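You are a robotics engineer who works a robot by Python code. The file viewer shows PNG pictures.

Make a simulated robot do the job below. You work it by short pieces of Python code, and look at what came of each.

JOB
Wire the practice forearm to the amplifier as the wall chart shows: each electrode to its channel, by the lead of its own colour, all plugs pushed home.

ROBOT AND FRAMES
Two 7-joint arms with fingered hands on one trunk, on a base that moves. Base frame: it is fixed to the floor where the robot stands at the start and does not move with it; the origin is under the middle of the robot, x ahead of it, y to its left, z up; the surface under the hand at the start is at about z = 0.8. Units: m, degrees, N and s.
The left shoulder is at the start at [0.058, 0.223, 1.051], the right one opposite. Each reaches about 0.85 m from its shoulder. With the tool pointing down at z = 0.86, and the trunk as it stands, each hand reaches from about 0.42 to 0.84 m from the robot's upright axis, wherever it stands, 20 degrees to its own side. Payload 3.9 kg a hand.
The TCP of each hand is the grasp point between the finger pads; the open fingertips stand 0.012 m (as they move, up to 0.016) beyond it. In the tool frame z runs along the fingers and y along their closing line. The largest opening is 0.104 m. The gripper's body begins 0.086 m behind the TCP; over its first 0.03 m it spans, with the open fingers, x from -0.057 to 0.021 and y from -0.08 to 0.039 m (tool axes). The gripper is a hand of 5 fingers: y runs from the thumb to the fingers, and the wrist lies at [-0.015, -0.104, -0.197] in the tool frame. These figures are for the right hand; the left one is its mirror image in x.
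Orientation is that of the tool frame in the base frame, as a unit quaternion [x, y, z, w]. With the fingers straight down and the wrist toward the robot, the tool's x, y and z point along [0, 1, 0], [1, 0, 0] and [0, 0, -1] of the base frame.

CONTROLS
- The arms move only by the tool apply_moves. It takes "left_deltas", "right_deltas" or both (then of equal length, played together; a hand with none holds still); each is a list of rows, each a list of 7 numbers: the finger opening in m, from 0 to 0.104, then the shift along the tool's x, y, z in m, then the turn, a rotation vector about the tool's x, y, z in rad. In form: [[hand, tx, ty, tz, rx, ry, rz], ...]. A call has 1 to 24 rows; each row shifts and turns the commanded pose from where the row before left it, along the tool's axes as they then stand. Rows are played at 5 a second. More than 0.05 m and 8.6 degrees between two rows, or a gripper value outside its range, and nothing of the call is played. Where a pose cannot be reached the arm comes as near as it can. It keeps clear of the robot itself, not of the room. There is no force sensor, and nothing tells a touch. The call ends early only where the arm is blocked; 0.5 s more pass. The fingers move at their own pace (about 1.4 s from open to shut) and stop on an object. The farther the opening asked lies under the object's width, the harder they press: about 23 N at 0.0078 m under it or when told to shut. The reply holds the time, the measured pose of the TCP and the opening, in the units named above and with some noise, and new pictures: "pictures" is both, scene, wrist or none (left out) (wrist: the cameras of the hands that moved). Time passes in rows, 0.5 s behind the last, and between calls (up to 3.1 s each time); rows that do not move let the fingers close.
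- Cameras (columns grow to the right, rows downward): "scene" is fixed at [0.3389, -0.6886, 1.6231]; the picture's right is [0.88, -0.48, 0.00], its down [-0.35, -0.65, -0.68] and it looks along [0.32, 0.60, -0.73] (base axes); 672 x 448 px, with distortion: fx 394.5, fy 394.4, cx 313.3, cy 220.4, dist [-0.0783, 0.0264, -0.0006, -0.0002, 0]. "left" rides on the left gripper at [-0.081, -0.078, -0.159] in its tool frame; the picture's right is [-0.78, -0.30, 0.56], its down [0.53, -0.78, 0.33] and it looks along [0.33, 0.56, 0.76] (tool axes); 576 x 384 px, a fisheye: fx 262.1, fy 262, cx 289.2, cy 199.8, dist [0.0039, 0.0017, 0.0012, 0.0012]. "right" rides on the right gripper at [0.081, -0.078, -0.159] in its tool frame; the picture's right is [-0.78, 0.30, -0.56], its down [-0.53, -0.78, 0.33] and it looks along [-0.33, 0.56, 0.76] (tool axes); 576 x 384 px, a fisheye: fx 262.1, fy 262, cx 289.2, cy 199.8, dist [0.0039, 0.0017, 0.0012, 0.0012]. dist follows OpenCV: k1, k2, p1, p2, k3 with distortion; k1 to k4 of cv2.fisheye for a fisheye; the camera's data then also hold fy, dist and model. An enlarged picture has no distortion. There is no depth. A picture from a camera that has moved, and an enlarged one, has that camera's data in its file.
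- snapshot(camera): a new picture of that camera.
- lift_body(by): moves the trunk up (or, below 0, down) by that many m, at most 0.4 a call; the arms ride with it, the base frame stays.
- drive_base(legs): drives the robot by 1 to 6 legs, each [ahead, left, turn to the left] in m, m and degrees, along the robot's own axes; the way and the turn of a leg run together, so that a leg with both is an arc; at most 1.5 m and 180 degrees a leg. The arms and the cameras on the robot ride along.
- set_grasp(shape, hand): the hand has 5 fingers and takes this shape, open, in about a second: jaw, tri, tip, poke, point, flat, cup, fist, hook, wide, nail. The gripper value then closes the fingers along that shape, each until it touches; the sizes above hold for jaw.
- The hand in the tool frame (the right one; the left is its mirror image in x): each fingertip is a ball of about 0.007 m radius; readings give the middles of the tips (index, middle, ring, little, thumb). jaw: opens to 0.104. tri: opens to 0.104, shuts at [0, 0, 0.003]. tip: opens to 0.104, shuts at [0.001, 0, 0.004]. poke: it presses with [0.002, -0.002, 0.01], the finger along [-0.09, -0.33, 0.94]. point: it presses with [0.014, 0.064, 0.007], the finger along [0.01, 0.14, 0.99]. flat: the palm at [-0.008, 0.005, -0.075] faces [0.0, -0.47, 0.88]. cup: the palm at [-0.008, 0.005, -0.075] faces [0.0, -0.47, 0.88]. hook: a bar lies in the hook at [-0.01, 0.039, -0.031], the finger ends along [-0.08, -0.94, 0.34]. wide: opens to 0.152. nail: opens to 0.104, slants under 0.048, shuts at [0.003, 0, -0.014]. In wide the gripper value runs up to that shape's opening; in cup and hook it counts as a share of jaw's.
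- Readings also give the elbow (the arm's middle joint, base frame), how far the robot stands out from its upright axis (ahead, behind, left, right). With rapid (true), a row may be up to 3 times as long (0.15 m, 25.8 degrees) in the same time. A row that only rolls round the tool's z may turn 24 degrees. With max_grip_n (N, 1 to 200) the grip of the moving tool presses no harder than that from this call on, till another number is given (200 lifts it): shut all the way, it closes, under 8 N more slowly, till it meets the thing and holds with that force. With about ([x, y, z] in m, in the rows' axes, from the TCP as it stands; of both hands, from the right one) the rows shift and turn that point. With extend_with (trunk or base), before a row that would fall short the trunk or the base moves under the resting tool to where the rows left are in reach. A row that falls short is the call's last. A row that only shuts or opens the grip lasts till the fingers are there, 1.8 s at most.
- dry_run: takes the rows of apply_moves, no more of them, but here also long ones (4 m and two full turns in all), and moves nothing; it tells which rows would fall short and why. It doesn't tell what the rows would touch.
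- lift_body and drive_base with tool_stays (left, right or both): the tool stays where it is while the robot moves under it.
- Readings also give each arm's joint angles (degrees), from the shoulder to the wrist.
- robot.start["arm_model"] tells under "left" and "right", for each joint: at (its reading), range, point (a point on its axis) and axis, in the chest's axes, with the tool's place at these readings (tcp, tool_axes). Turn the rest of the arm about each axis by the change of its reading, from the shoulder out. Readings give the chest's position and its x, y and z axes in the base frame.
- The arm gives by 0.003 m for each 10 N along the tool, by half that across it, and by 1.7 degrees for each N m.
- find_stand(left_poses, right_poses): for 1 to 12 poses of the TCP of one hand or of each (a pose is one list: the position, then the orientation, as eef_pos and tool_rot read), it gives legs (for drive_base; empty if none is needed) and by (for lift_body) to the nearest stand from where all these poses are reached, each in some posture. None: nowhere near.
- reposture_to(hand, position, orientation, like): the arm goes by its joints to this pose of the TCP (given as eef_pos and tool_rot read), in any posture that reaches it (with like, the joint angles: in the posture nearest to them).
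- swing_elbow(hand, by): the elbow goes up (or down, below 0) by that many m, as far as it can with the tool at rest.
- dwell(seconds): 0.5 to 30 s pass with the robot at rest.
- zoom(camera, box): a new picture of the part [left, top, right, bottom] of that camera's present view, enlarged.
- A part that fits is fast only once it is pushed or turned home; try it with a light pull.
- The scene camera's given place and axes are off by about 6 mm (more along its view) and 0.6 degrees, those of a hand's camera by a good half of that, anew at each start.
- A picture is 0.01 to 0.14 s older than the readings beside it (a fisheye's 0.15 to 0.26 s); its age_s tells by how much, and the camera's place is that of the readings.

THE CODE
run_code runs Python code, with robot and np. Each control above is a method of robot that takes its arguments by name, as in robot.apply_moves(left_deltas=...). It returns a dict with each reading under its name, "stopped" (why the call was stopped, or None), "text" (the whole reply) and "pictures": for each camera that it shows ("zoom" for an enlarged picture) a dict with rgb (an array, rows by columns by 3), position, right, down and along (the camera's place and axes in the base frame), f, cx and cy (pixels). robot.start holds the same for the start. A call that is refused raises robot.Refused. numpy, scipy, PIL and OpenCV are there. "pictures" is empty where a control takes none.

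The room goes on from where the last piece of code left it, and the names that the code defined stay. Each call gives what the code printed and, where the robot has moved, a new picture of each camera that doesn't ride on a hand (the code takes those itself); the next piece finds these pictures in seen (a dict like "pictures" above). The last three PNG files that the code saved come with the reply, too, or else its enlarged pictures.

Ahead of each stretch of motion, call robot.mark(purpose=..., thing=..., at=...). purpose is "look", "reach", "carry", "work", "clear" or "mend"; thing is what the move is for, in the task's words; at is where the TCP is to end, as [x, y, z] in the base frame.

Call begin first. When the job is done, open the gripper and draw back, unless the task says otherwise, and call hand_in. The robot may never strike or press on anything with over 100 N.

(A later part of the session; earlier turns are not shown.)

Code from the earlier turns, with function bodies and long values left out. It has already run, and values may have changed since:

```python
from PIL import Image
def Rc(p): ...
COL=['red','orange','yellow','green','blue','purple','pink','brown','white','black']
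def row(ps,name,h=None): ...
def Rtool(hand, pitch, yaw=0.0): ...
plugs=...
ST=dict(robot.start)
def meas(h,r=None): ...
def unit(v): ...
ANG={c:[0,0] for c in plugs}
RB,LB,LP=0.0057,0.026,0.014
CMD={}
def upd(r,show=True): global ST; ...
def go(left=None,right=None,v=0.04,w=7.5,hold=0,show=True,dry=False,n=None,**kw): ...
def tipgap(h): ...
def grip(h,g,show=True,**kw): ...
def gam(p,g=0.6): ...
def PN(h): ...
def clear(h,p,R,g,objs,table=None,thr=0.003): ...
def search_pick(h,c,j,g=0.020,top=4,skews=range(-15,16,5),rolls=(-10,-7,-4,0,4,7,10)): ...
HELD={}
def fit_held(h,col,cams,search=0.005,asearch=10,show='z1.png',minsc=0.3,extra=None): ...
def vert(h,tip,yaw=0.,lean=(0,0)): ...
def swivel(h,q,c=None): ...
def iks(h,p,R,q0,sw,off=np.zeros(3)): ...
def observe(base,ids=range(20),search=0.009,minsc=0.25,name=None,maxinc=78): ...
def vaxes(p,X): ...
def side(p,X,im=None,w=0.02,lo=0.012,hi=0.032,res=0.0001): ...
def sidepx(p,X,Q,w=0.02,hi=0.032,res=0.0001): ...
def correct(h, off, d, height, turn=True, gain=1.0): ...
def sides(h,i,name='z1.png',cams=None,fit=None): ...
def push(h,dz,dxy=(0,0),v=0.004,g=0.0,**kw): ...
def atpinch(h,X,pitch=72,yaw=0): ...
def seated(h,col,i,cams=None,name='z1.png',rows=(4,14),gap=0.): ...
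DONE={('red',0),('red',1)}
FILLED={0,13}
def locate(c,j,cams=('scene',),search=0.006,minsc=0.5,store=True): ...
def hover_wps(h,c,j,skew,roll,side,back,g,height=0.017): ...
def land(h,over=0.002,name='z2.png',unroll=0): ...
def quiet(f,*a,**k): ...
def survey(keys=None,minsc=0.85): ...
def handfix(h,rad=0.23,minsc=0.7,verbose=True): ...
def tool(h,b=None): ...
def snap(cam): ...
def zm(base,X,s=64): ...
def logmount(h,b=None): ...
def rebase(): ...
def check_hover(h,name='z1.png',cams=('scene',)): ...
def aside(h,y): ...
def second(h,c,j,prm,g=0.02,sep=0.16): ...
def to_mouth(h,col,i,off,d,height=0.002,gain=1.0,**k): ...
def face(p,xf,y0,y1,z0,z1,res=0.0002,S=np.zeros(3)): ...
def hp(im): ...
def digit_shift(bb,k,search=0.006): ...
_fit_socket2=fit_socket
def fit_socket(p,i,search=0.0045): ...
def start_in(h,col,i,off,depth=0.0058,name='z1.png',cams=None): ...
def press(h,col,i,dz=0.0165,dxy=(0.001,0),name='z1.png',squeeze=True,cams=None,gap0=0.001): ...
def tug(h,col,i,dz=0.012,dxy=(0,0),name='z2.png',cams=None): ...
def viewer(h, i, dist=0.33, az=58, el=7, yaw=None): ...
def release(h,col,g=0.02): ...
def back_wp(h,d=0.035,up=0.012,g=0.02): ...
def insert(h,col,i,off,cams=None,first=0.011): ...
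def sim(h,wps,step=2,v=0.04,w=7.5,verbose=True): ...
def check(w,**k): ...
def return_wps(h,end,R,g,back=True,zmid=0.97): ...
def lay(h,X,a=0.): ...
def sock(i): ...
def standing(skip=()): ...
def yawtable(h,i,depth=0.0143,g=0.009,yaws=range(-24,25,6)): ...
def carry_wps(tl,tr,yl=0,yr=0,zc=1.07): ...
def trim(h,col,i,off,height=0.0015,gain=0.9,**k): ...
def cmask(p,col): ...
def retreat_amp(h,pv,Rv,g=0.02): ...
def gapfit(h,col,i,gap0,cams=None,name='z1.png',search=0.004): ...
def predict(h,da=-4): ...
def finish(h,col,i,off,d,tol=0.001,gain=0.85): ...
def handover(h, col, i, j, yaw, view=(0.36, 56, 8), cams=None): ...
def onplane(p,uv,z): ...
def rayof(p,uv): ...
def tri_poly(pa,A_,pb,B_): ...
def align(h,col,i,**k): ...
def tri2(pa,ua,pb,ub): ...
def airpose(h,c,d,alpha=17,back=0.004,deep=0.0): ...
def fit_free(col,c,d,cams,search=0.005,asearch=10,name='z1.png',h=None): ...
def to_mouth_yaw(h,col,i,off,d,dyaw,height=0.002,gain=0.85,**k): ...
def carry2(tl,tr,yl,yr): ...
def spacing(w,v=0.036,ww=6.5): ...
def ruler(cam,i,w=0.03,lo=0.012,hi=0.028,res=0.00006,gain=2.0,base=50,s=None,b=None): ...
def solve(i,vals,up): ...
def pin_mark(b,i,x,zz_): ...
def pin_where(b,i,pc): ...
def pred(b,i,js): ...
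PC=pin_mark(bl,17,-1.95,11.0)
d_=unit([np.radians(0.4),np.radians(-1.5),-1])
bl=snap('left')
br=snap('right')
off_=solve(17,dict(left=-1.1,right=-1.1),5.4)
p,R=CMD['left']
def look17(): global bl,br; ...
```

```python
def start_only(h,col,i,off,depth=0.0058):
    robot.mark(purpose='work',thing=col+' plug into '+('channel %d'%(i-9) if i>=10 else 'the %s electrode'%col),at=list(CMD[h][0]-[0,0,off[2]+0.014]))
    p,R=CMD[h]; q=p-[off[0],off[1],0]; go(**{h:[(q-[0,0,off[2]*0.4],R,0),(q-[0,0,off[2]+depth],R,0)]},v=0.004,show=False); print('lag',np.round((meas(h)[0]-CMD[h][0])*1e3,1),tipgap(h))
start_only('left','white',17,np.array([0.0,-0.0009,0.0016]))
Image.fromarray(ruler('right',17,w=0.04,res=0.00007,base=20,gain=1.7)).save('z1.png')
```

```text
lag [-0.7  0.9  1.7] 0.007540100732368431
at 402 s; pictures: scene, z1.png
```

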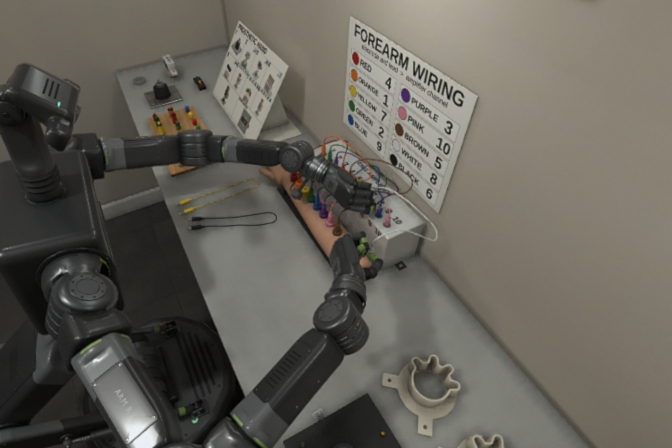

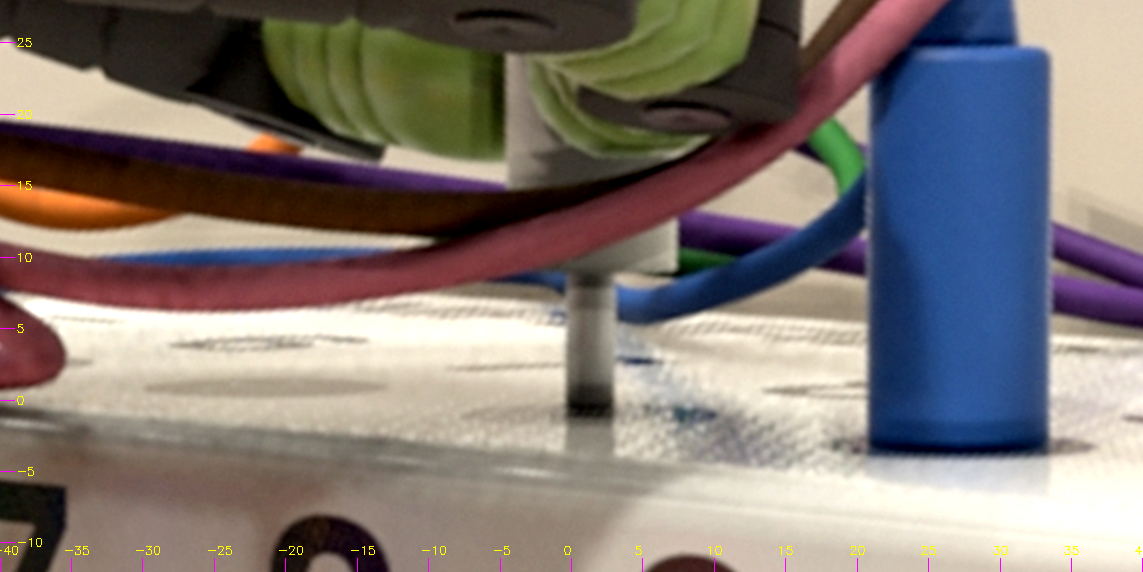

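```python
h='left'; yawv=unit([CMD[h][1][0,2],CMD[h][1][1,2]])
grip(h,0.0,False,max_grip_n=200); push(h,0.011,0.0008*yawv,v=0.003,show=False); print('lag',np.round((meas(h)[0]-CMD[h][0])*1e3,1),ST[h+'_fingertips'][0],ST[h+'_fingertips'][4])
Image.fromarray(ruler('right',17,w=0.04,res=0.00007,base=20,gain=1.7)).save('z1.png')
```

```text
lag [-1.7  1.9  6.5] [-0.0033, 0.008, -0.014] [-0.0011, -0.0121, -0.0163]
at 404 s; pictures: scene, z1.png
```

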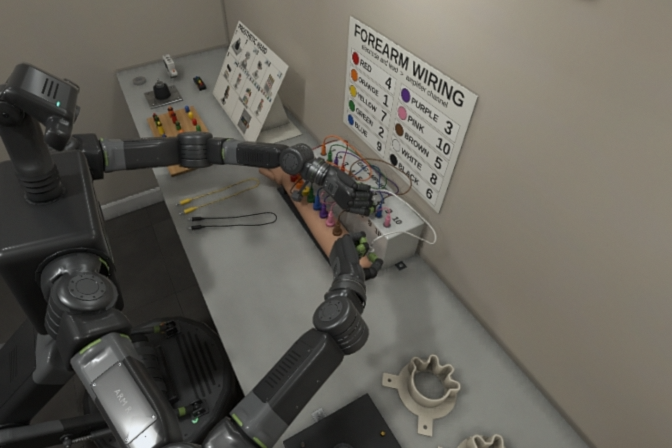

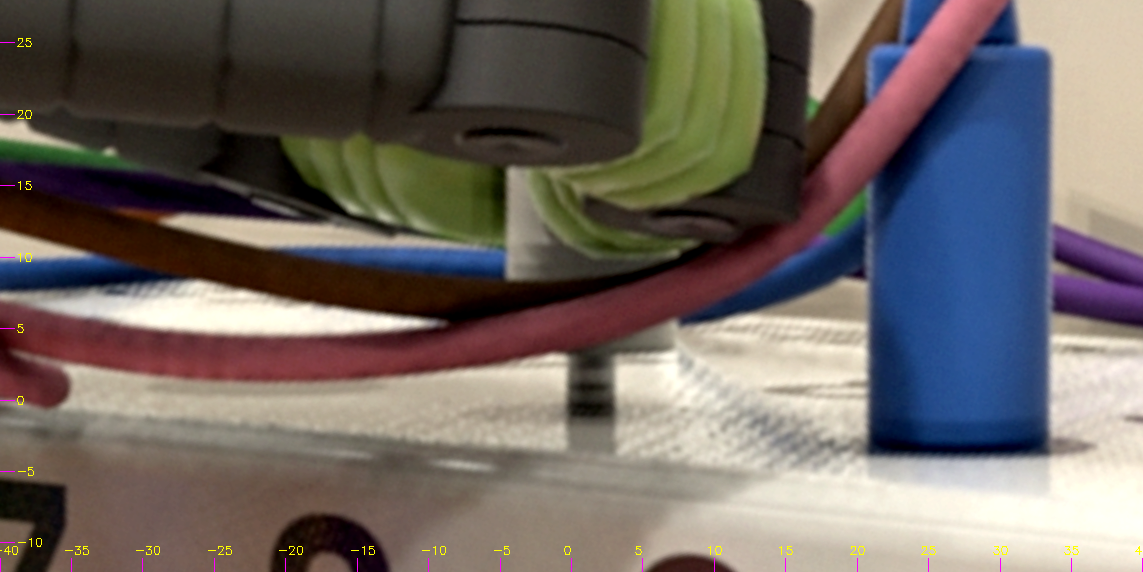

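```python
b=snap('left'); print(np.round(b['position'],3))
row([gam(zm(snap('scene'),np.array([0.69,-0.05,0.92]),70),0.7)],'z1.png'); row([gam(b,0.7),gam(zm(snap('right'),np.array([0.68,-0.06,0.91]),110),0.7)],'z2.png')
```

```text
[ 0.66  -0.024  0.9  ]
at 404 s; pictures: z1.png, z2.png
```

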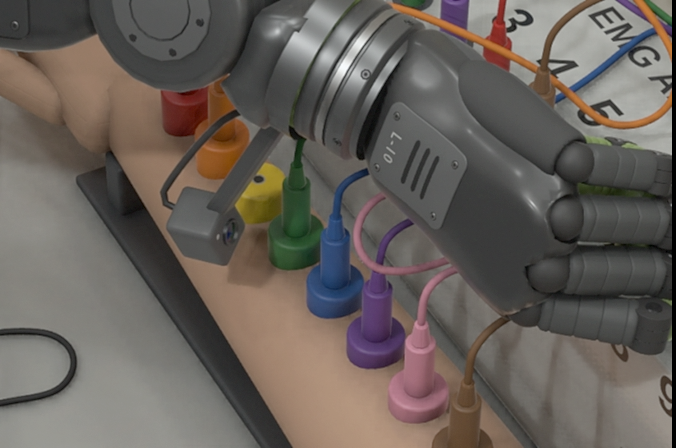

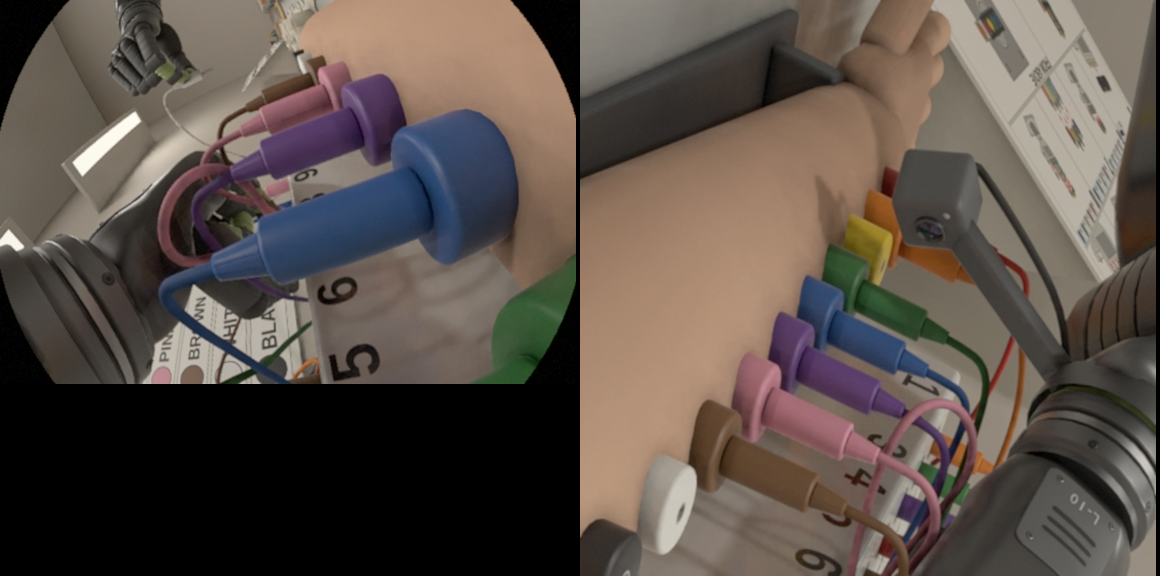

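```python
push(h,0.0085,0.0005*yawv,v=0.003,show=False); print('lag',np.round((meas(h)[0]-CMD[h][0])*1e3,1))
Image.fromarray(ruler('right',17,w=0.04,res=0.00007,base=20,gain=1.7)).save('z1.png')
```

```text
lag [-0.5  1.9 11.9]
at 405 s; pictures: scene, z1.png
```

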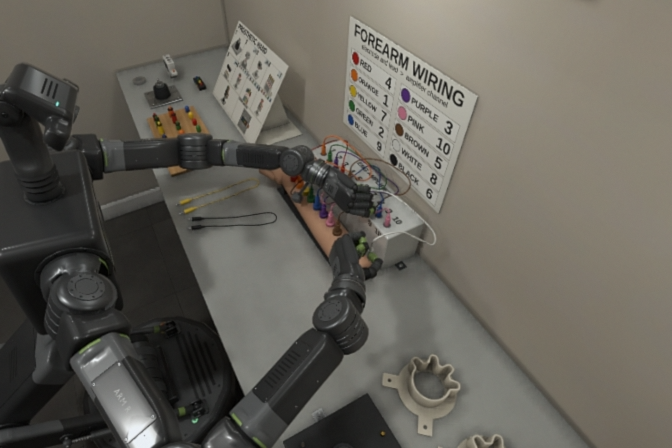

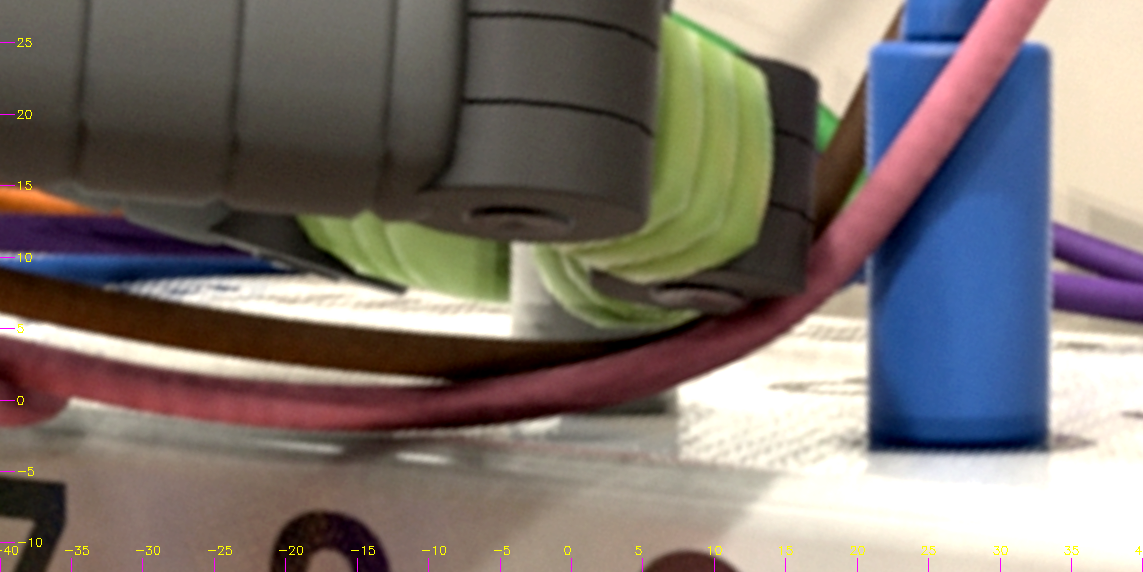

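```python
def tug_only(h,col,dz):
    robot.mark(purpose='work',thing='light pull on the %s plug'%col,at=list(CMD[h][0]+[0,0,dz])); push(h,-dz,(0,0),v=0.004,show=False,max_grip_n=3); print('lag',np.round((meas(h)[0]-CMD[h][0])*1e3,1))
tug_only('left','white',0.0148)
Image.fromarray(ruler('right',17,w=0.04,res=0.00007,base=20,gain=1.7)).save('z1.png')
pv,Rv=viewer('left',8,0.36,56,8); o=sim('left',retreat_amp('left',pv,Rv)); print([np.round(x[0],3) for x in retreat_amp('left',pv,Rv)])
for x in retreat_amp('left',pv,Rv): print('cam',np.round(x[0]+x[1]@np.array([-0.081,-0.078,-0.159]),3))
```

```text
lag [-0.3  1.  -1.6]
left end q [ 71.  34. -57. 119.  41. -45. -46.] j6 max -24 j5 41..85 j7 -96..-46 max err mm 0.0 lowest elbow [0.4  0.4  0.93] max step 10
[array([ 0.776, -0.155,  0.955]), array([ 0.741, -0.14 ,  1.005]), array([ 0.685, -0.044,  1.   ]), array([ 0.643, -0.003,  0.971])]
cam [ 0.639 -0.02   0.921]
cam [ 0.604 -0.005  0.971]
cam [0.529 0.069 0.972]
cam [0.487 0.109 0.943]
at 406 s; pictures: scene, z1.png
```

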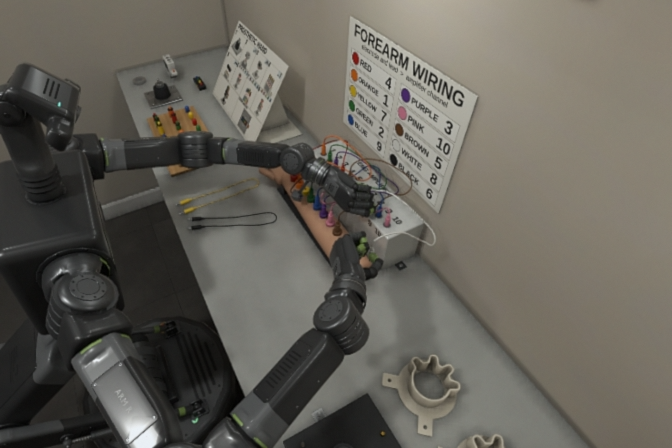

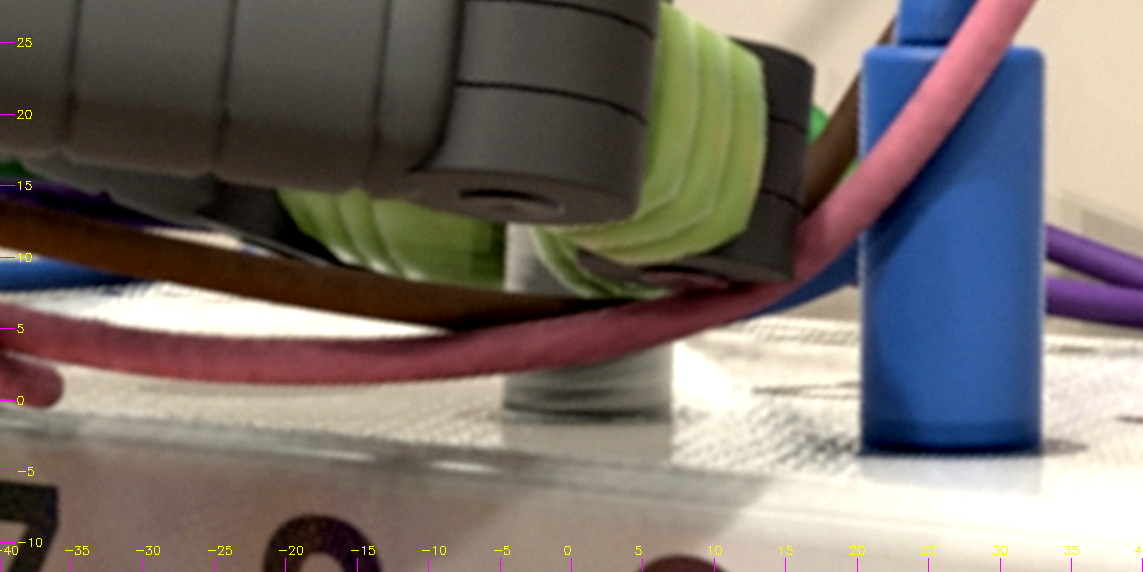

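```python
def handover2(h,col,i,j,yaw,view=(0.36,56,8),swing=0.0,height=0.009,dxy=(0,0),via=None):
    o='left' if h=='right' else 'right'
    release(h,col); FILLED.add(i); pv,Rv=viewer(h,j,*view); L=retreat_amp(h,pv,Rv)
    if swing:
        go(**{h:L[:2]},v=0.03,show=False); r=robot.swing_elbow(hand=h,by=swing); upd(r,False); L=L[2:]
    fs=fit_held(o,col,[h],show='z3.png',minsc=0.6,asearch=12)
    pr,Rr=vert(o,sock(j)+[dxy[0],dxy[1],height],yaw)
    robot.mark(purpose='carry',thing='%s lead, plug to the %s electrode'%(col,col),at=list(pr)); p0,R0_=CMD[o]
    w={h:L,o:[(p0+(pr-p0)*[0.08,0.08,0],R0_,0,0.003 if swing else 0.0016),(pr+(via if via is not None else [-0.004,0,0.03]),Rr,0),(pr,Rr,0,0.012)]}
    for k in w:
        s=sim(k,w[k]); assert s[:,10].min()>(0.945 if k=='left' else 0.9) and s[:,7].max()<1
    go(**w,v=0.03)
    fs=fit_held(o,col,[h],show='z2.png'); return align(o,col,j)
off_,d_=handover2('left','white',17,8,16,swing=0.06)
```

```text
right centre [ 6.8  0.6 -7.7] alpha 17.6 skew -5.2 miss mm [0.1, 0.7] scores [0.71, 0.73]
left end q [ 82.  39. -71. 119.  37. -39. -33.] j6 max -26 j5 37..55 j7 -47..-33 max err mm 0.0 lowest elbow [0.4  0.42 0.98] max step 14
right end q [  69.   62.  -60.  101.  129.  -26. -128.] j6 max -26 j5 127..142 j7 -135..-123 max err mm 0.0 lowest elbow [ 0.29 -0.5   0.97] max step 5
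left p [ 0.6425 -0.0003  0.9723] gap 0.0199 elbow z 0.98 q [ 84  39 -73 120  36 -38 -32] | err mm [-0.9  3.2  1. ] deg [-0.2 -0.1  0.1]
right p [ 0.6981 -0.1851  0.9317] gap 0.0053 elbow z 0.98 q [  67   63  -58  102  128  -26 -128] | err mm [-0.4  1.  -0.5] deg [-0.  -0.  -0.2]
right centre [ 7.  -0.8 -8.6] alpha 19.4 skew -2.0 miss mm [0.1, 0.7] scores [0.78, 1.03]
  right: tip right of hole -0.20 mm, up 10.0 mm; socket shift [-0.1 -1.1]
  left: tip right of hole -1.70 mm, up 8.1 mm; socket shift [ 1.7 -0.4]
right tip-hole mm [1.14 1.41 9.08] lean deg [1.1 3.2] miss [0.9, 0.9] model tip [-0.2  0.3  8.9]
at 414 s; pictures: scene, z3.png, z2.png, z1.png
```

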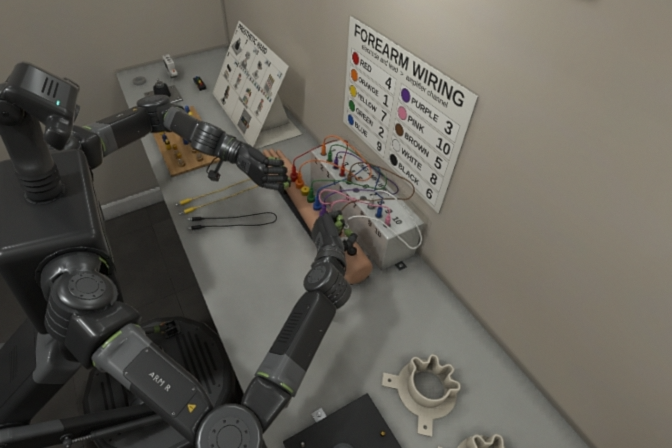

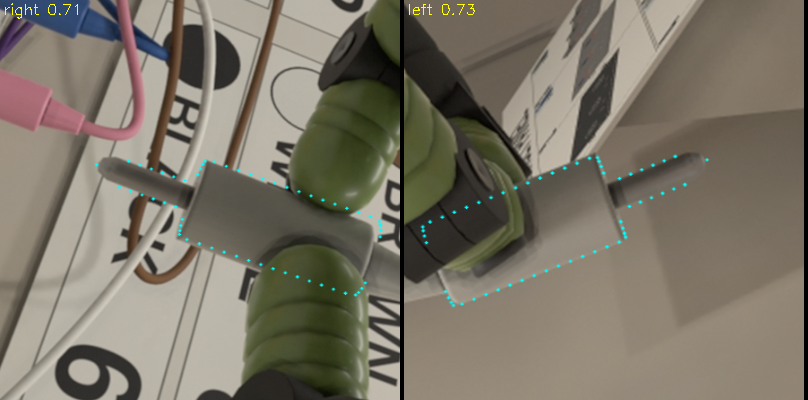

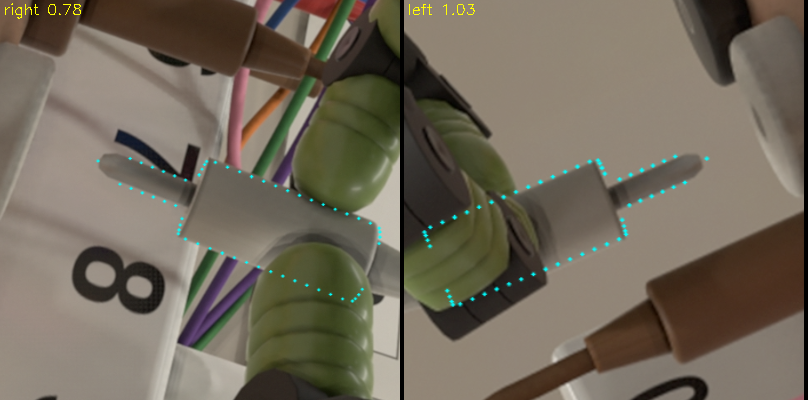

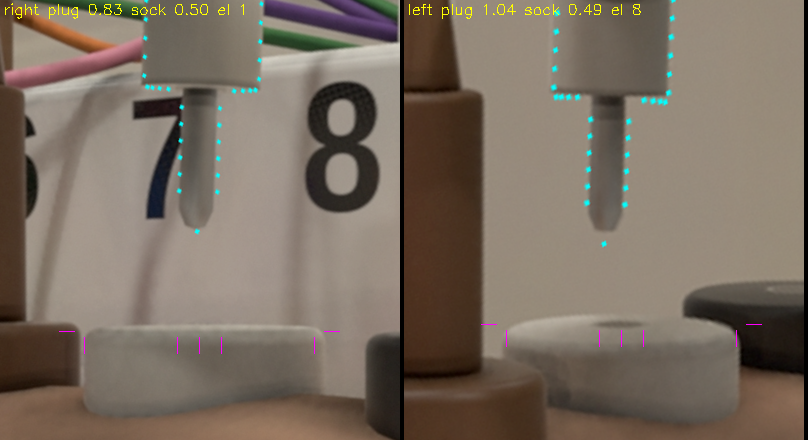

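```python
off_=solve(8,dict(right=-0.75,left=-1.7),9.6)
off_,d_=to_mouth('right','white',8,off_*[0.95,0.95,1],d_,height=0.002,gain=0.85)
```

```text
off [0.87 1.75 9.6 ] [[0.66, -0.76], [-0.83, -0.56]]
  right: tip right of hole -0.40 mm, up 2.5 mm; socket shift [ 0.8 -1.4]
  left: tip right of hole 0.80 mm, up 1.3 mm; socket shift [ 1.7 -0.3]
right tip-hole mm [-0.79 -0.09  1.9 ] lean deg [-0.2  0.7] miss [0.6, 0.6] model tip [-0.9 -1.3  1.3]
at 415 s; pictures: scene, z1.png
```

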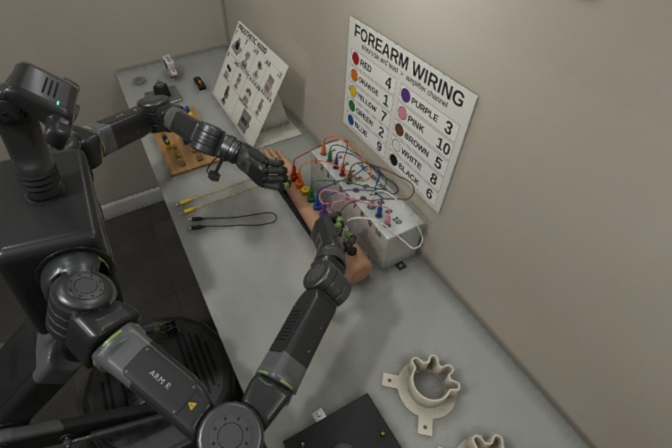

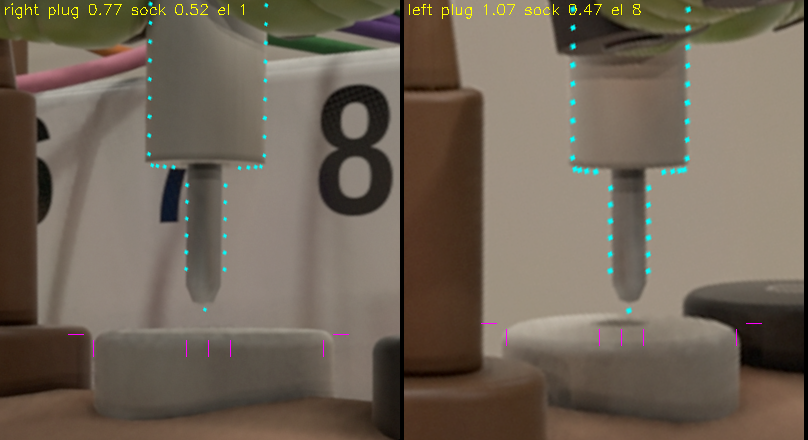

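```python
start_only('right','white',8,np.array([-0.0015,0.0004,0.0023]))
row([ruler('right',8,w=0.02,res=0.00008,base=20,gain=1.6),ruler('left',8,w=0.02,res=0.00008,base=20,gain=1.6)],'z1.png')
```

```text
lag [-2.1  0.9 -0.9] 0.006708569680013914
at 416 s; pictures: scene, z1.png
```

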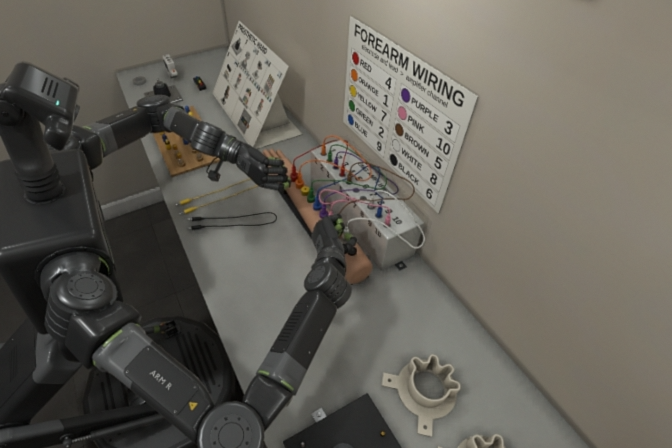

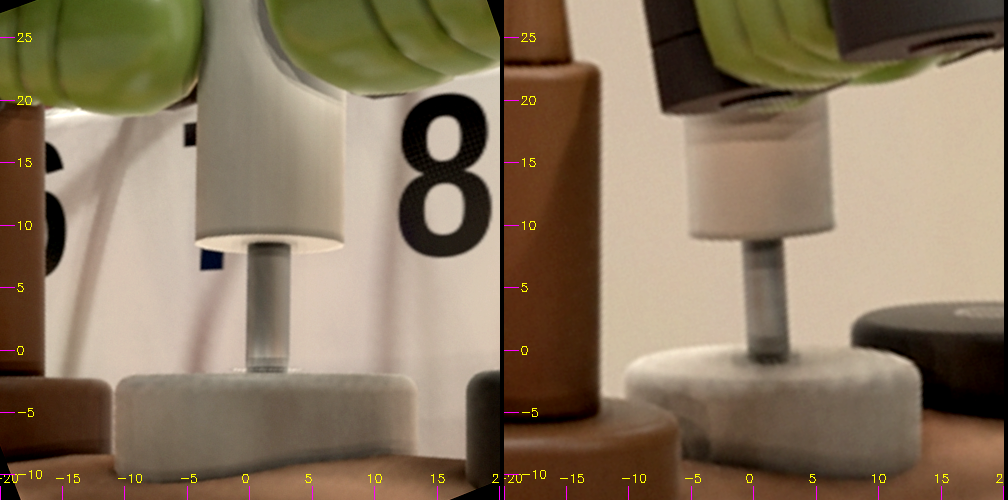

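```python
h='right'; grip(h,0.0,False,max_grip_n=200); push(h,0.011,(0.0001,-0.0001),v=0.003,show=False); print('lag',np.round((meas(h)[0]-CMD[h][0])*1e3,1),ST[h+'_fingertips'][0],ST[h+'_fingertips'][4])
row([ruler('right',8,w=0.02,res=0.00008,base=20,gain=1.6),ruler('left',8,w=0.02,res=0.00008,base=20,gain=1.6)],'z1.png')
```

```text
lag [-1.3  0.9  6.8] [0.004, 0.0085, -0.0131] [0.0014, -0.0123, -0.0145]
at 418 s; pictures: scene, z1.png
```

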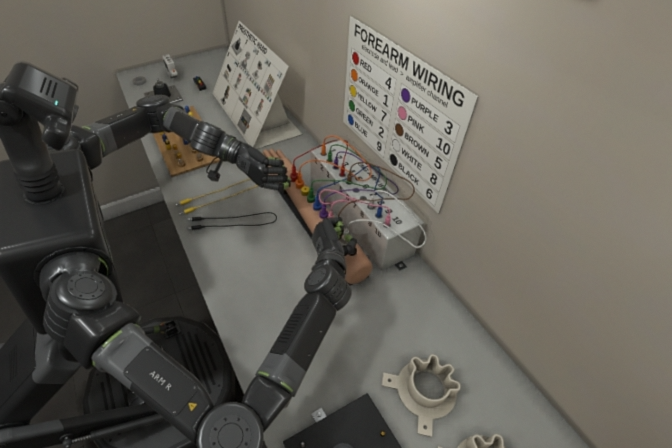

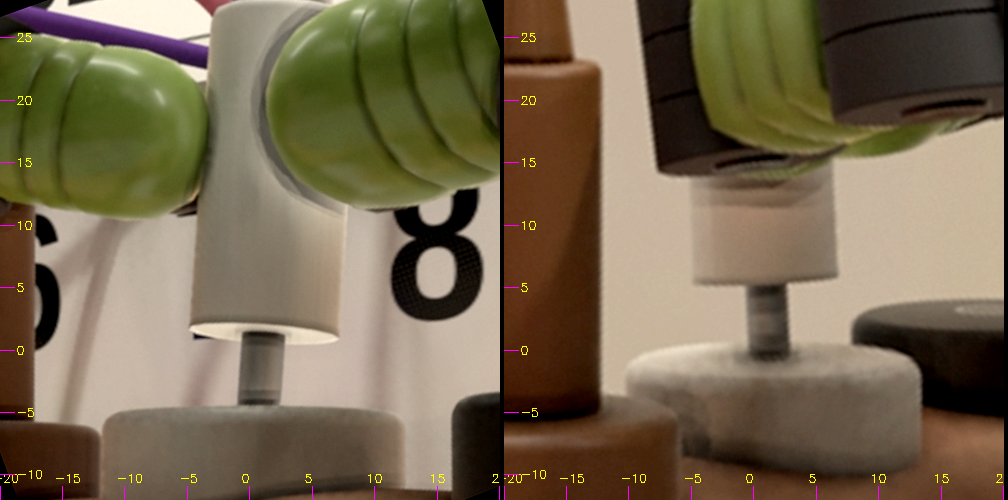

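```python
push(h,0.0095,(-0.0016,0.0004),v=0.003,show=False); print('lag',np.round((meas(h)[0]-CMD[h][0])*1e3,1),ST[h+'_fingertips'][0],ST[h+'_fingertips'][4])
row([ruler('right',8,w=0.02,res=0.00008,base=20,gain=1.6),ruler('left',8,w=0.02,res=0.00008,base=20,gain=1.6)],'z1.png')
```

```text
lag [0.5 0.1 8.5] [0.004, 0.0085, -0.0131] [0.0014, -0.0123, -0.0145]
at 419 s; pictures: scene, z1.png
```

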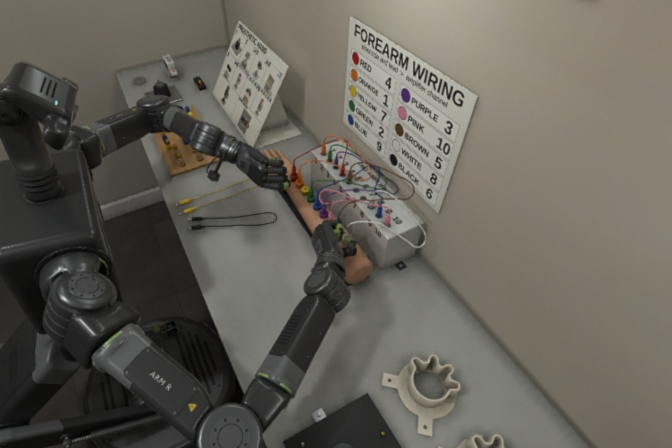

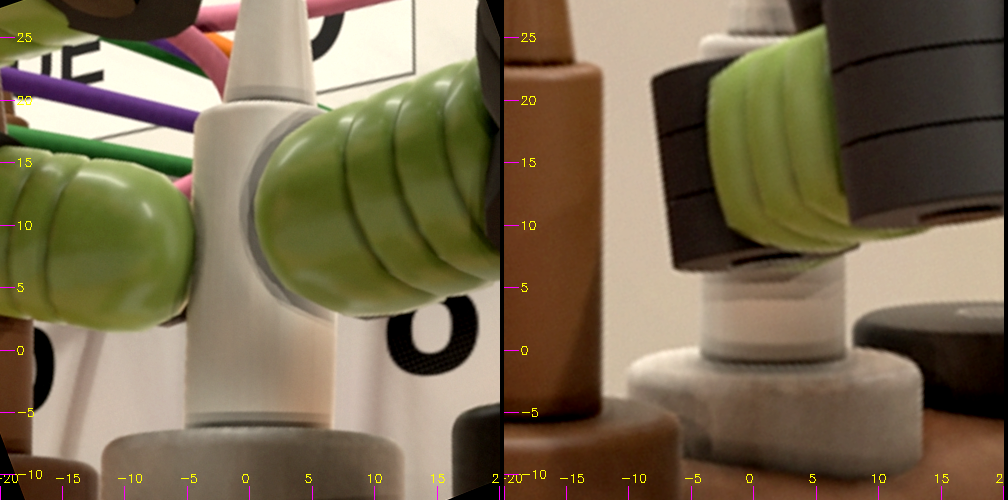

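```python
tug_only('right','white',0.012)
row([ruler('right',8,w=0.02,res=0.00008,base=20,gain=1.6),ruler('left',8,w=0.02,res=0.00008,base=20,gain=1.6)],'z1.png')
def between(h,i,held,depths=(0,0.003,0.005,0.008,0.0143),yaws=(-4,0,3,6,9,12),g=0.009):
    keep=HELD.get(h); HELD[h]=held; s=1 if h=='left' else -1
    objs={j:(sock(j)+[0,0,LB/2],np.array([0,0,-1.])) for j in (i-1,i+1)}
    for dep in depths:
        out=[]
        for y in yaws:
            p,R=vert(h,sock(i)-[0,0,dep],s*y); c=clear(h,p,R,g,objs,None,0.02)
            out.append('%d: i %.1f t %.1f'%(y,min([x[3] for x in c if x[0][0]!='t']+[20]),min([x[3] for x in c if x[0][0]=='t']+[20])))
        print(' depth',dep,' | '.join(out))
    if keep is None: HELD.pop(h)
    else: HELD[h]=keep
for bk in (0.004,0.007):
    for off in (0.003,0.0015):
        al=np.radians(16); dt=np.array([-np.cos(al),0,np.sin(al)]); n=np.array([np.sin(al),0,np.cos(al)])
        ct=np.array([-0.003,-0.0005,-0.0148])+bk*dt+off*n
        print('back',bk,'axis ahead of balls',off,np.round(ct*1e3,1)); between('left',2,(ct,dt))
```

```text
lag [ 0.7  0.5 -1.6]
back 0.004 axis ahead of balls 0.003 [ -6.   -0.5 -10.8]
 depth 0 -4: i -1.3 t -6.3 | 0: i -3.0 t -3.9 | 3: i -4.1 t -2.1 | 6: i -5.1 t -0.3 | 9: i -6.6 t 1.4 | 12: i -7.9 t 3.2
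 depth 0.003 -4: i -1.7 t -6.3 | 0: i -3.0 t -3.9 | 3: i -4.1 t -2.1 | 6: i -5.1 t -0.3 | 9: i -6.6 t 1.3 | 12: i -7.9 t 2.7
 depth 0.005 -4: i -3.2 t -6.3 | 0: i -4.3 t -3.9 | 3: i -4.6 t -2.6 | 6: i -5.1 t -1.3 | 9: i -6.6 t 0.1 | 12: i -7.9 t 1.7
 depth 0.008 -4: i -4.0 t -7.1 | 0: i -5.7 t -5.9 | 3: i -6.8 t -4.4 | 6: i -7.6 t -2.8 | 9: i -7.7 t -1.1 | 12: i -7.7 t 0.7
 depth 0.0143 -4: i -4.0 t -9.0 | 0: i -5.7 t -6.6 | 3: i -6.8 t -4.8 | 6: i -7.8 t -3.0 | 9: i -9.3 t -1.3 | 12: i -10.6 t 0.5
back 0.004 axis ahead of balls 0.0015 [ -6.4  -0.5 -12.3]
 depth 0 -4: i -2.5 t -7.8 | 0: i -3.9 t -5.4 | 3: i -4.8 t -3.6 | 6: i -6.3 t -1.8 | 9: i -7.5 t -0.1 | 12: i -7.8 t 1.7
 depth 0.003 -4: i -2.5 t -7.8 | 0: i -3.9 t -5.4 | 3: i -4.8 t -3.6 | 6: i -6.3 t -1.8 | 9: i -7.5 t -0.1 | 12: i -7.8 t 1.5
 depth 0.005 -4: i -4.0 t -7.8 | 0: i -4.6 t -5.4 | 3: i -4.8 t -3.6 | 6: i -6.3 t -2.4 | 9: i -7.5 t -1.1 | 12: i -7.8 t 0.4
 depth 0.008 -4: i -5.2 t -7.8 | 0: i -6.6 t -6.9 | 3: i -7.4 t -5.7 | 6: i -7.7 t -4.2 | 9: i -7.5 t -2.5 | 12: i -7.4 t -0.8
 depth 0.0143 -4: i -5.2 t -10.5 | 0: i -6.6 t -8.1 | 3: i -7.5 t -6.3 | 6: i -9.0 t -4.5 | 9: i -10.2 t -2.8 | 12: i -10.5 t -1.0
back 0.007 axis ahead of balls 0.003 [ -8.9  -0.5 -10. ]
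 depth 0 -4: i -1.3 t -5.0 | 0: i -3.0 t -3.1 | 3: i -4.1 t -1.5 | 6: i -4.9 t 0.1 | 9: i -6.0 t 1.8 | 12: i -6.1 t 3.5
 depth 0.003 -4: i -1.3 t -6.3 | 0: i -3.0 t -3.9 | 3: i -4.1 t -2.1 | 6: i -5.1 t -0.3 | 9: i -6.6 t 1.4 | 12: i -7.9 t 3.2
 depth 0.005 -4: i -1.3 t -6.3 | 0: i -3.0 t -3.9 | 3: i -4.1 t -2.1 | 6: i -5.1 t -0.3 | 9: i -6.6 t 1.4 | 12: i -7.9 t 3.2
 depth 0.008 -4: i -3.2 t -6.3 | 0: i -4.3 t -3.9 | 3: i -4.6 t -2.6 | 6: i -5.1 t -1.3 | 9: i -6.6 t 0.1 | 12: i -7.9 t 1.7
 depth 0.0143 -4: i -4.0 t -9.0 | 0: i -5.7 t -6.6 | 3: i -6.8 t -4.8 | 6: i -7.8 t -3.0 | 9: i -9.3 t -1.3 | 12: i -10.4 t 0.5
back 0.007 axis ahead of balls 0.0015 [ -9.3  -0.5 -11.4]
 depth 0 -4: i -2.4 t -5.9 | 0: i -3.9 t -4.4 | 3: i -4.7 t -2.9 | 6: i -5.8 t -1.3 | 9: i -6.1 t 0.4 | 12: i -6.1 t 2.1
 depth 0.003 -4: i -2.5 t -7.8 | 0: i -3.9 t -5.4 | 3: i -4.8 t -3.6 | 6: i -6.3 t -1.8 | 9: i -7.5 t -0.1 | 12: i -7.8 t 1.7
 depth 0.005 -4: i -2.5 t -7.8 | 0: i -3.9 t -5.4 | 3: i -4.8 t -3.6 | 6: i -6.3 t -1.8 | 9: i -7.5 t -0.1 | 12: i -7.8 t 1.7
 depth 0.008 -4: i -4.0 t -7.8 | 0: i -4.6 t -5.4 | 3: i -4.8 t -3.6 | 6: i -6.3 t -2.4 | 9: i -7.5 t -1.1 | 12: i -7.8 t 0.4
 depth 0.0143 -4: i -5.2 t -10.4 | 0: i -6.6 t -8.1 | 3: i -7.5 t -6.3 | 6: i -9.0 t -4.5 | 9: i -10.2 t -2.8 | 12: i -10.4 t -1.0
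at 420 s; pictures: scene, z1.png
```

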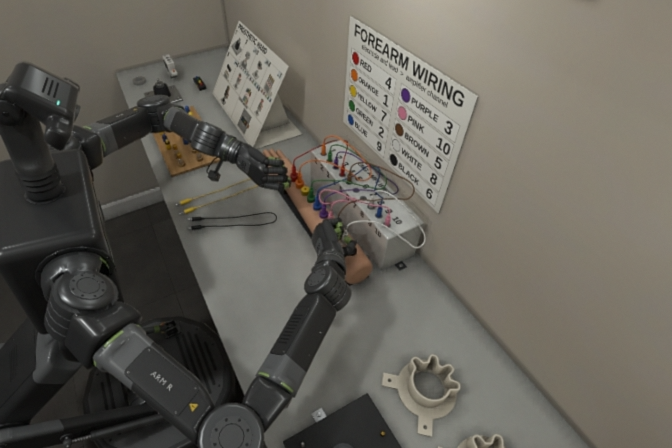

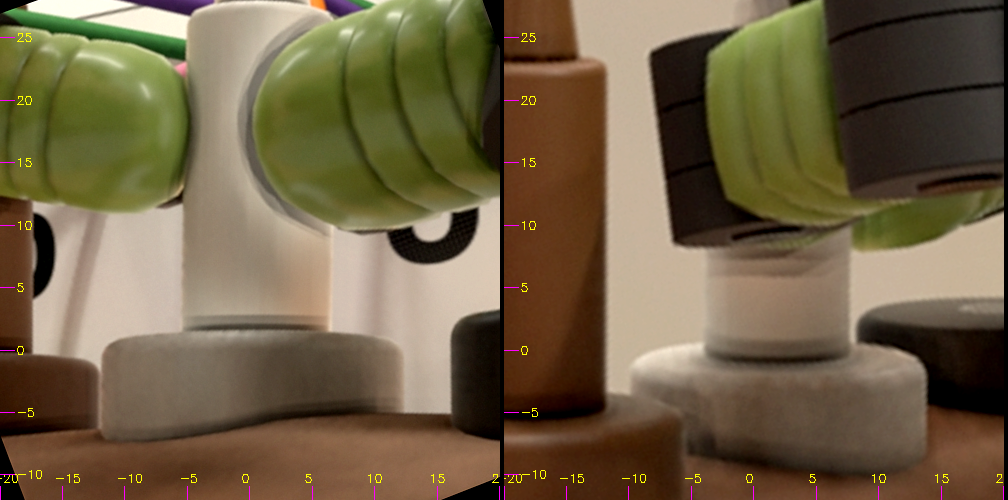

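```python
survey([('black',0),('black',1),('yellow',0),('yellow',1)],minsc=0.7)
for k in (('black',0),('black',1),('yellow',0),('yellow',1)): print(k,np.round(plugs[k[0]][k[1]],4),round(np.degrees(ANG[k[0]][k[1]]),1))
search_pick('right','black',1,0.018,top=4)
DONE.add(('black',1)); search_pick('left','black',0,0.02,top=4); DONE.discard(('black',1))
Image.fromarray(gam(zm(snap('scene'),np.array([0.48,0.14,0.81]),110),0.7)).save('z1.png')
```

```text
survey {('black', 0): [0.1, 0.2], ('black', 1): [-1.2, 2.1], ('yellow', 0): [0.7, 4.8], ('yellow', 1): [0.0, -0.1]}
('black', 0) [0.4015 0.1339] -22.0
('black', 1) [0.3916 0.1024] -18.3
('yellow', 0) [0.3906 0.2168] 2.7
('yellow', 1) [0.3914 0.176 ] 3.0
cost,skew,roll,side,back,target mm,others mm [2.9761, 0.0, 10.0, 0.002, 0.005, 2.9666, -0.7761]
cost,skew,roll,side,back,target mm,others mm [3.0467, 0.0, 10.0, 0.0, 0.005, 3.7945, -1.0467]
cost,skew,roll,side,back,target mm,others mm [3.0478, 0.0, 10.0, 0.002, 0.003, 2.9666, -0.7478]
cost,skew,roll,side,back,target mm,others mm [3.1395, 0.0, 10.0, 0.0, 0.003, 3.7945, -1.0395]
cost,skew,roll,side,back,target mm,others mm [0.0, 0.0, 0.0, 0.0, 0.005, 4.6184, 6.127]
cost,skew,roll,side,back,target mm,others mm [0.1, 0.0, 0.0, 0.0, 0.003, 4.6184, 4.3465]
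cost,skew,roll,side,back,target mm,others mm [0.2, 0.0, 0.0, -0.002, 0.005, 3.1082, 6.6551]
cost,skew,roll,side,back,target mm,others mm [0.2, 0.0, 0.0, 0.002, 0.005, 2.6343, 5.8521]
at 420 s; pictures: z1.png
```

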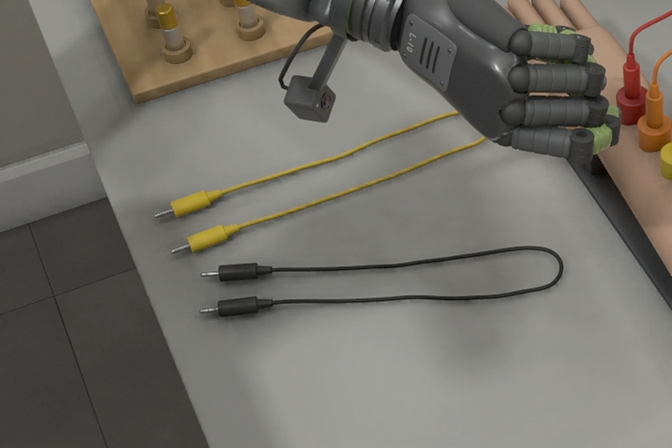

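```python
p,R=hover_wps('right','black',1,0,10,0.002,0.005,0.018)
w=dict(right=return_wps('right',p,R,0.018,back=True),left=return_wps('left',np.array([0.47,0.29,0.925]),Rtool('left',-21,-10),0.022,back=False,zmid=0.98))
for h in w: print(h,[np.round(x[0],3) for x in w[h]])
oL=sim('left',w['left']); oR=sim('right',w['right']); spacing(w)
go(**w,w=7,dry=True);
```

```text
right [array([ 0.665, -0.197,  0.92 ]), array([ 0.55 , -0.032,  0.97 ]), array([0.402, 0.102, 0.859]), array([0.394, 0.102, 0.814])]
left [array([0.55 , 0.158, 0.98 ]), array([0.47 , 0.29 , 0.925])]
left end q [  93.   64.  -72.   96.  131. -102.  -52.] j6 max -41 j5 45..131 j7 -52..-31 max err mm 0.0 lowest elbow [0.4  0.44 1.  ] max step 10
right end q [ 70.  27. -75. 123.  71. -53.  22.] j6 max -22 j5 69..126 j7 -128..24 max err mm 0.0 lowest elbow [ 0.41 -0.35  0.91] max step 28
[[-0.05, 0.23, 0.06], [-0.04, 0.25, 0.05], [-0.03, 0.24, 0.03], [-0.02, 0.22, 0.02], [-0.01, 0.2, 0.01], [0.02, 0.18, 0.02], [0.05, 0.16, 0.04], [0.08, 0.15, 0.06], [0.09, 0.16, 0.09], [0.08, 0.19, 0.11]]
24 rows; ['every row is in reach']
at 420 s; pictures: scene
```

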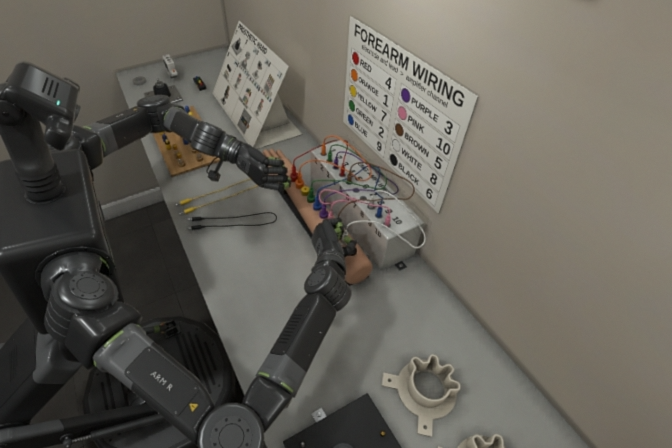

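```python
release('right','white',0.019); FILLED.add(8)
robot.mark(purpose='reach',thing='black lead, right plug',at=list(p-[0,0,0.017]))
go(**w,w=7)
check_hover('right')
Image.fromarray(gam(zm(snap('scene'),np.array([0.76,-0.09,0.95]),120),0.7)).save('z2.png')
```

```text
left p [0.4703 0.2897 0.9275] gap 0.0219 elbow z 1.04 q [  95   64  -74   96  132 -101  -52] | err mm [ 0.3 -0.3  2.5] deg [0.1 0.  0.2]
right p [0.3932 0.1045 0.8139] gap 0.0188 elbow z 0.95 q [ 78  28 -84 123  72 -46  26] | err mm [-0.4  2.2 -0.5] deg [-0.2  0.2 -0. ]
  right black 1 [0.3928 0.1003] ang -18.3 score 0.57
  scene black 1 [0.3918 0.1025] ang -15.8 score 0.55
right to go mm [  1.5  -2.7 -16.8] tipgap 0.0195
at 428 s; pictures: scene, z1.png, z2.png
```

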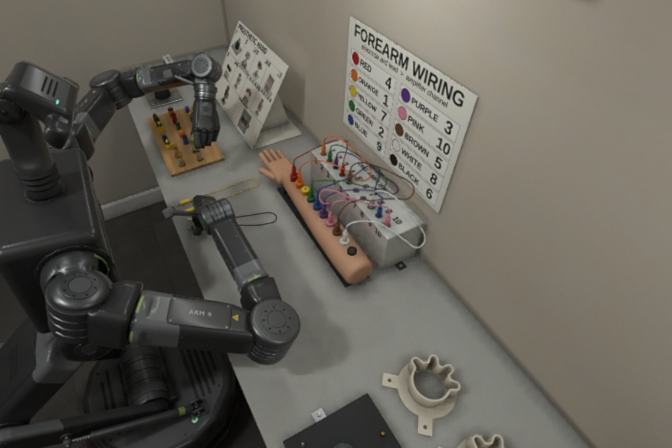

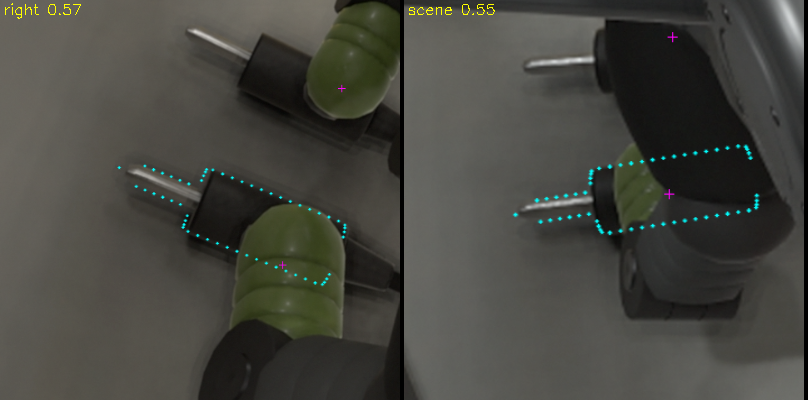

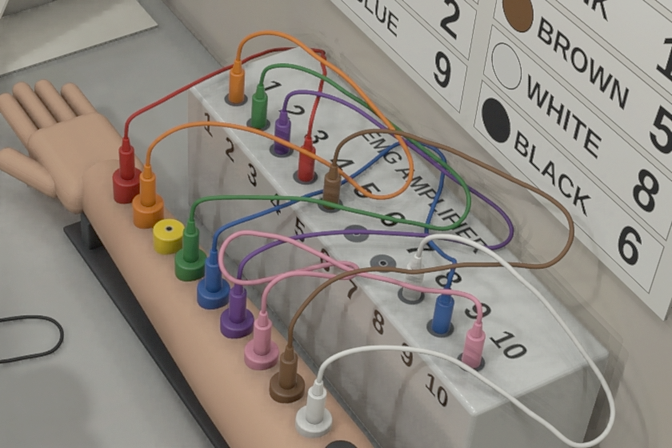

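```python
fs=land('right',over=0.0027)
print(HELD.get('right'))
```

```text
landed lag mm [-0.   1.3  2.6]
right grip 0.0 reads 0.0089 tips 0.0088 [0.004, 0.0102, -0.0151] [0.0038, -0.0128, -0.0167] t 430.3
tipgap 0.0090
right centre [ 6.9 -0.3 -8.4] alpha 21.0 skew -1.8 miss mm [0.2, 0.7, 0.8] scores [0.74, 0.72, 0.85]
(array([ 0.0069, -0.0003, -0.0084]), array([ 0.9331, -0.0315,  0.3582]))
at 432 s; pictures: scene, z2.png
```

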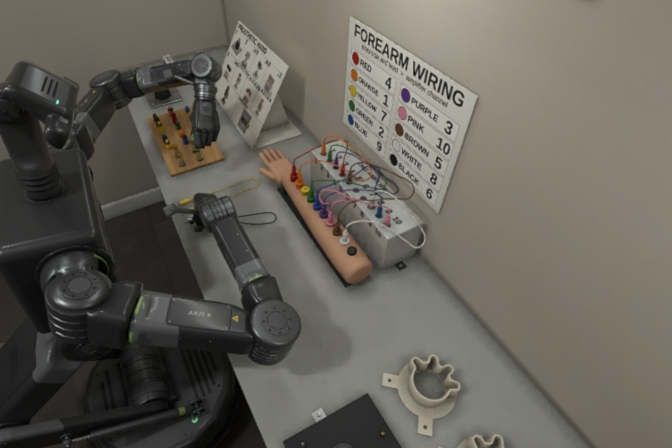

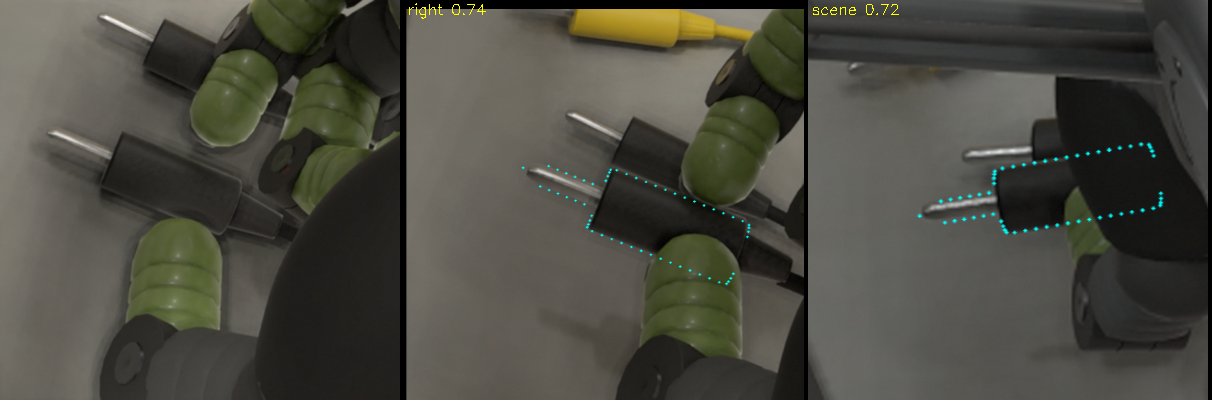

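```python
locate('black',0,('left','right'),minsc=0.55)
p,R=hover_wps('left','black',0,0,0,0,0.004,0.021); p0,R0_=CMD['left']
w={'right':aside('right',p[1]-0.165),'left':[(p0+(p-p0)*0.1,R,0.021,0.006),(p+[0.004,0.012,0.03],R,0.021),(p,R,0.021,0.02)]}
oL=sim('left',w['left']); oR=sim('right',w['right']); assert oL[:,10].min()>0.945
second('left','black',0,(0,0,0,0.004),g=0.021,sep=0.165)
```

```text
left black 0 [0.4022 0.1319] ang -22.7 score 1.00
  right black 0 [0.4028 0.1322] ang -22.3 score 0.72
left end q [ 84.  47. -82. 113. 119. -80. -44.] j6 max -80 j5 119..131 j7 -58..-44 max err mm 0.0 lowest elbow [0.37 0.46 0.99] max step 6
right end q [ 88.  36. -71. 110. 113. -78. -30.] j6 max -48 j5 83..113 j7 -30..20 max err mm 0.0 lowest elbow [ 0.41 -0.38  0.96] max step 9
left p [0.4034 0.1326 0.8127] gap 0.0211 elbow z 0.99 q [ 84  48 -82 113 119 -79 -44] | err mm [0.  0.9 0.7] deg [-0.1  0.1  0.1]
right p [ 0.4542 -0.0319  0.8836] gap 0.0075 elbow z 1.01 q [ 89  37 -73 110 113 -76 -30] | err mm [-0.9  1.4 -1.4] deg [-0.2  0.3  0. ]
  left black 0 [0.4028 0.134 ] ang -22.7 score 0.72
  scene black 0 [0.4018 0.1334] ang -25.3 score 0.51
left to go mm [  0.5   1.8 -18.5] tipgap 0.0214
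at 436 s; pictures: scene, z1.png
```

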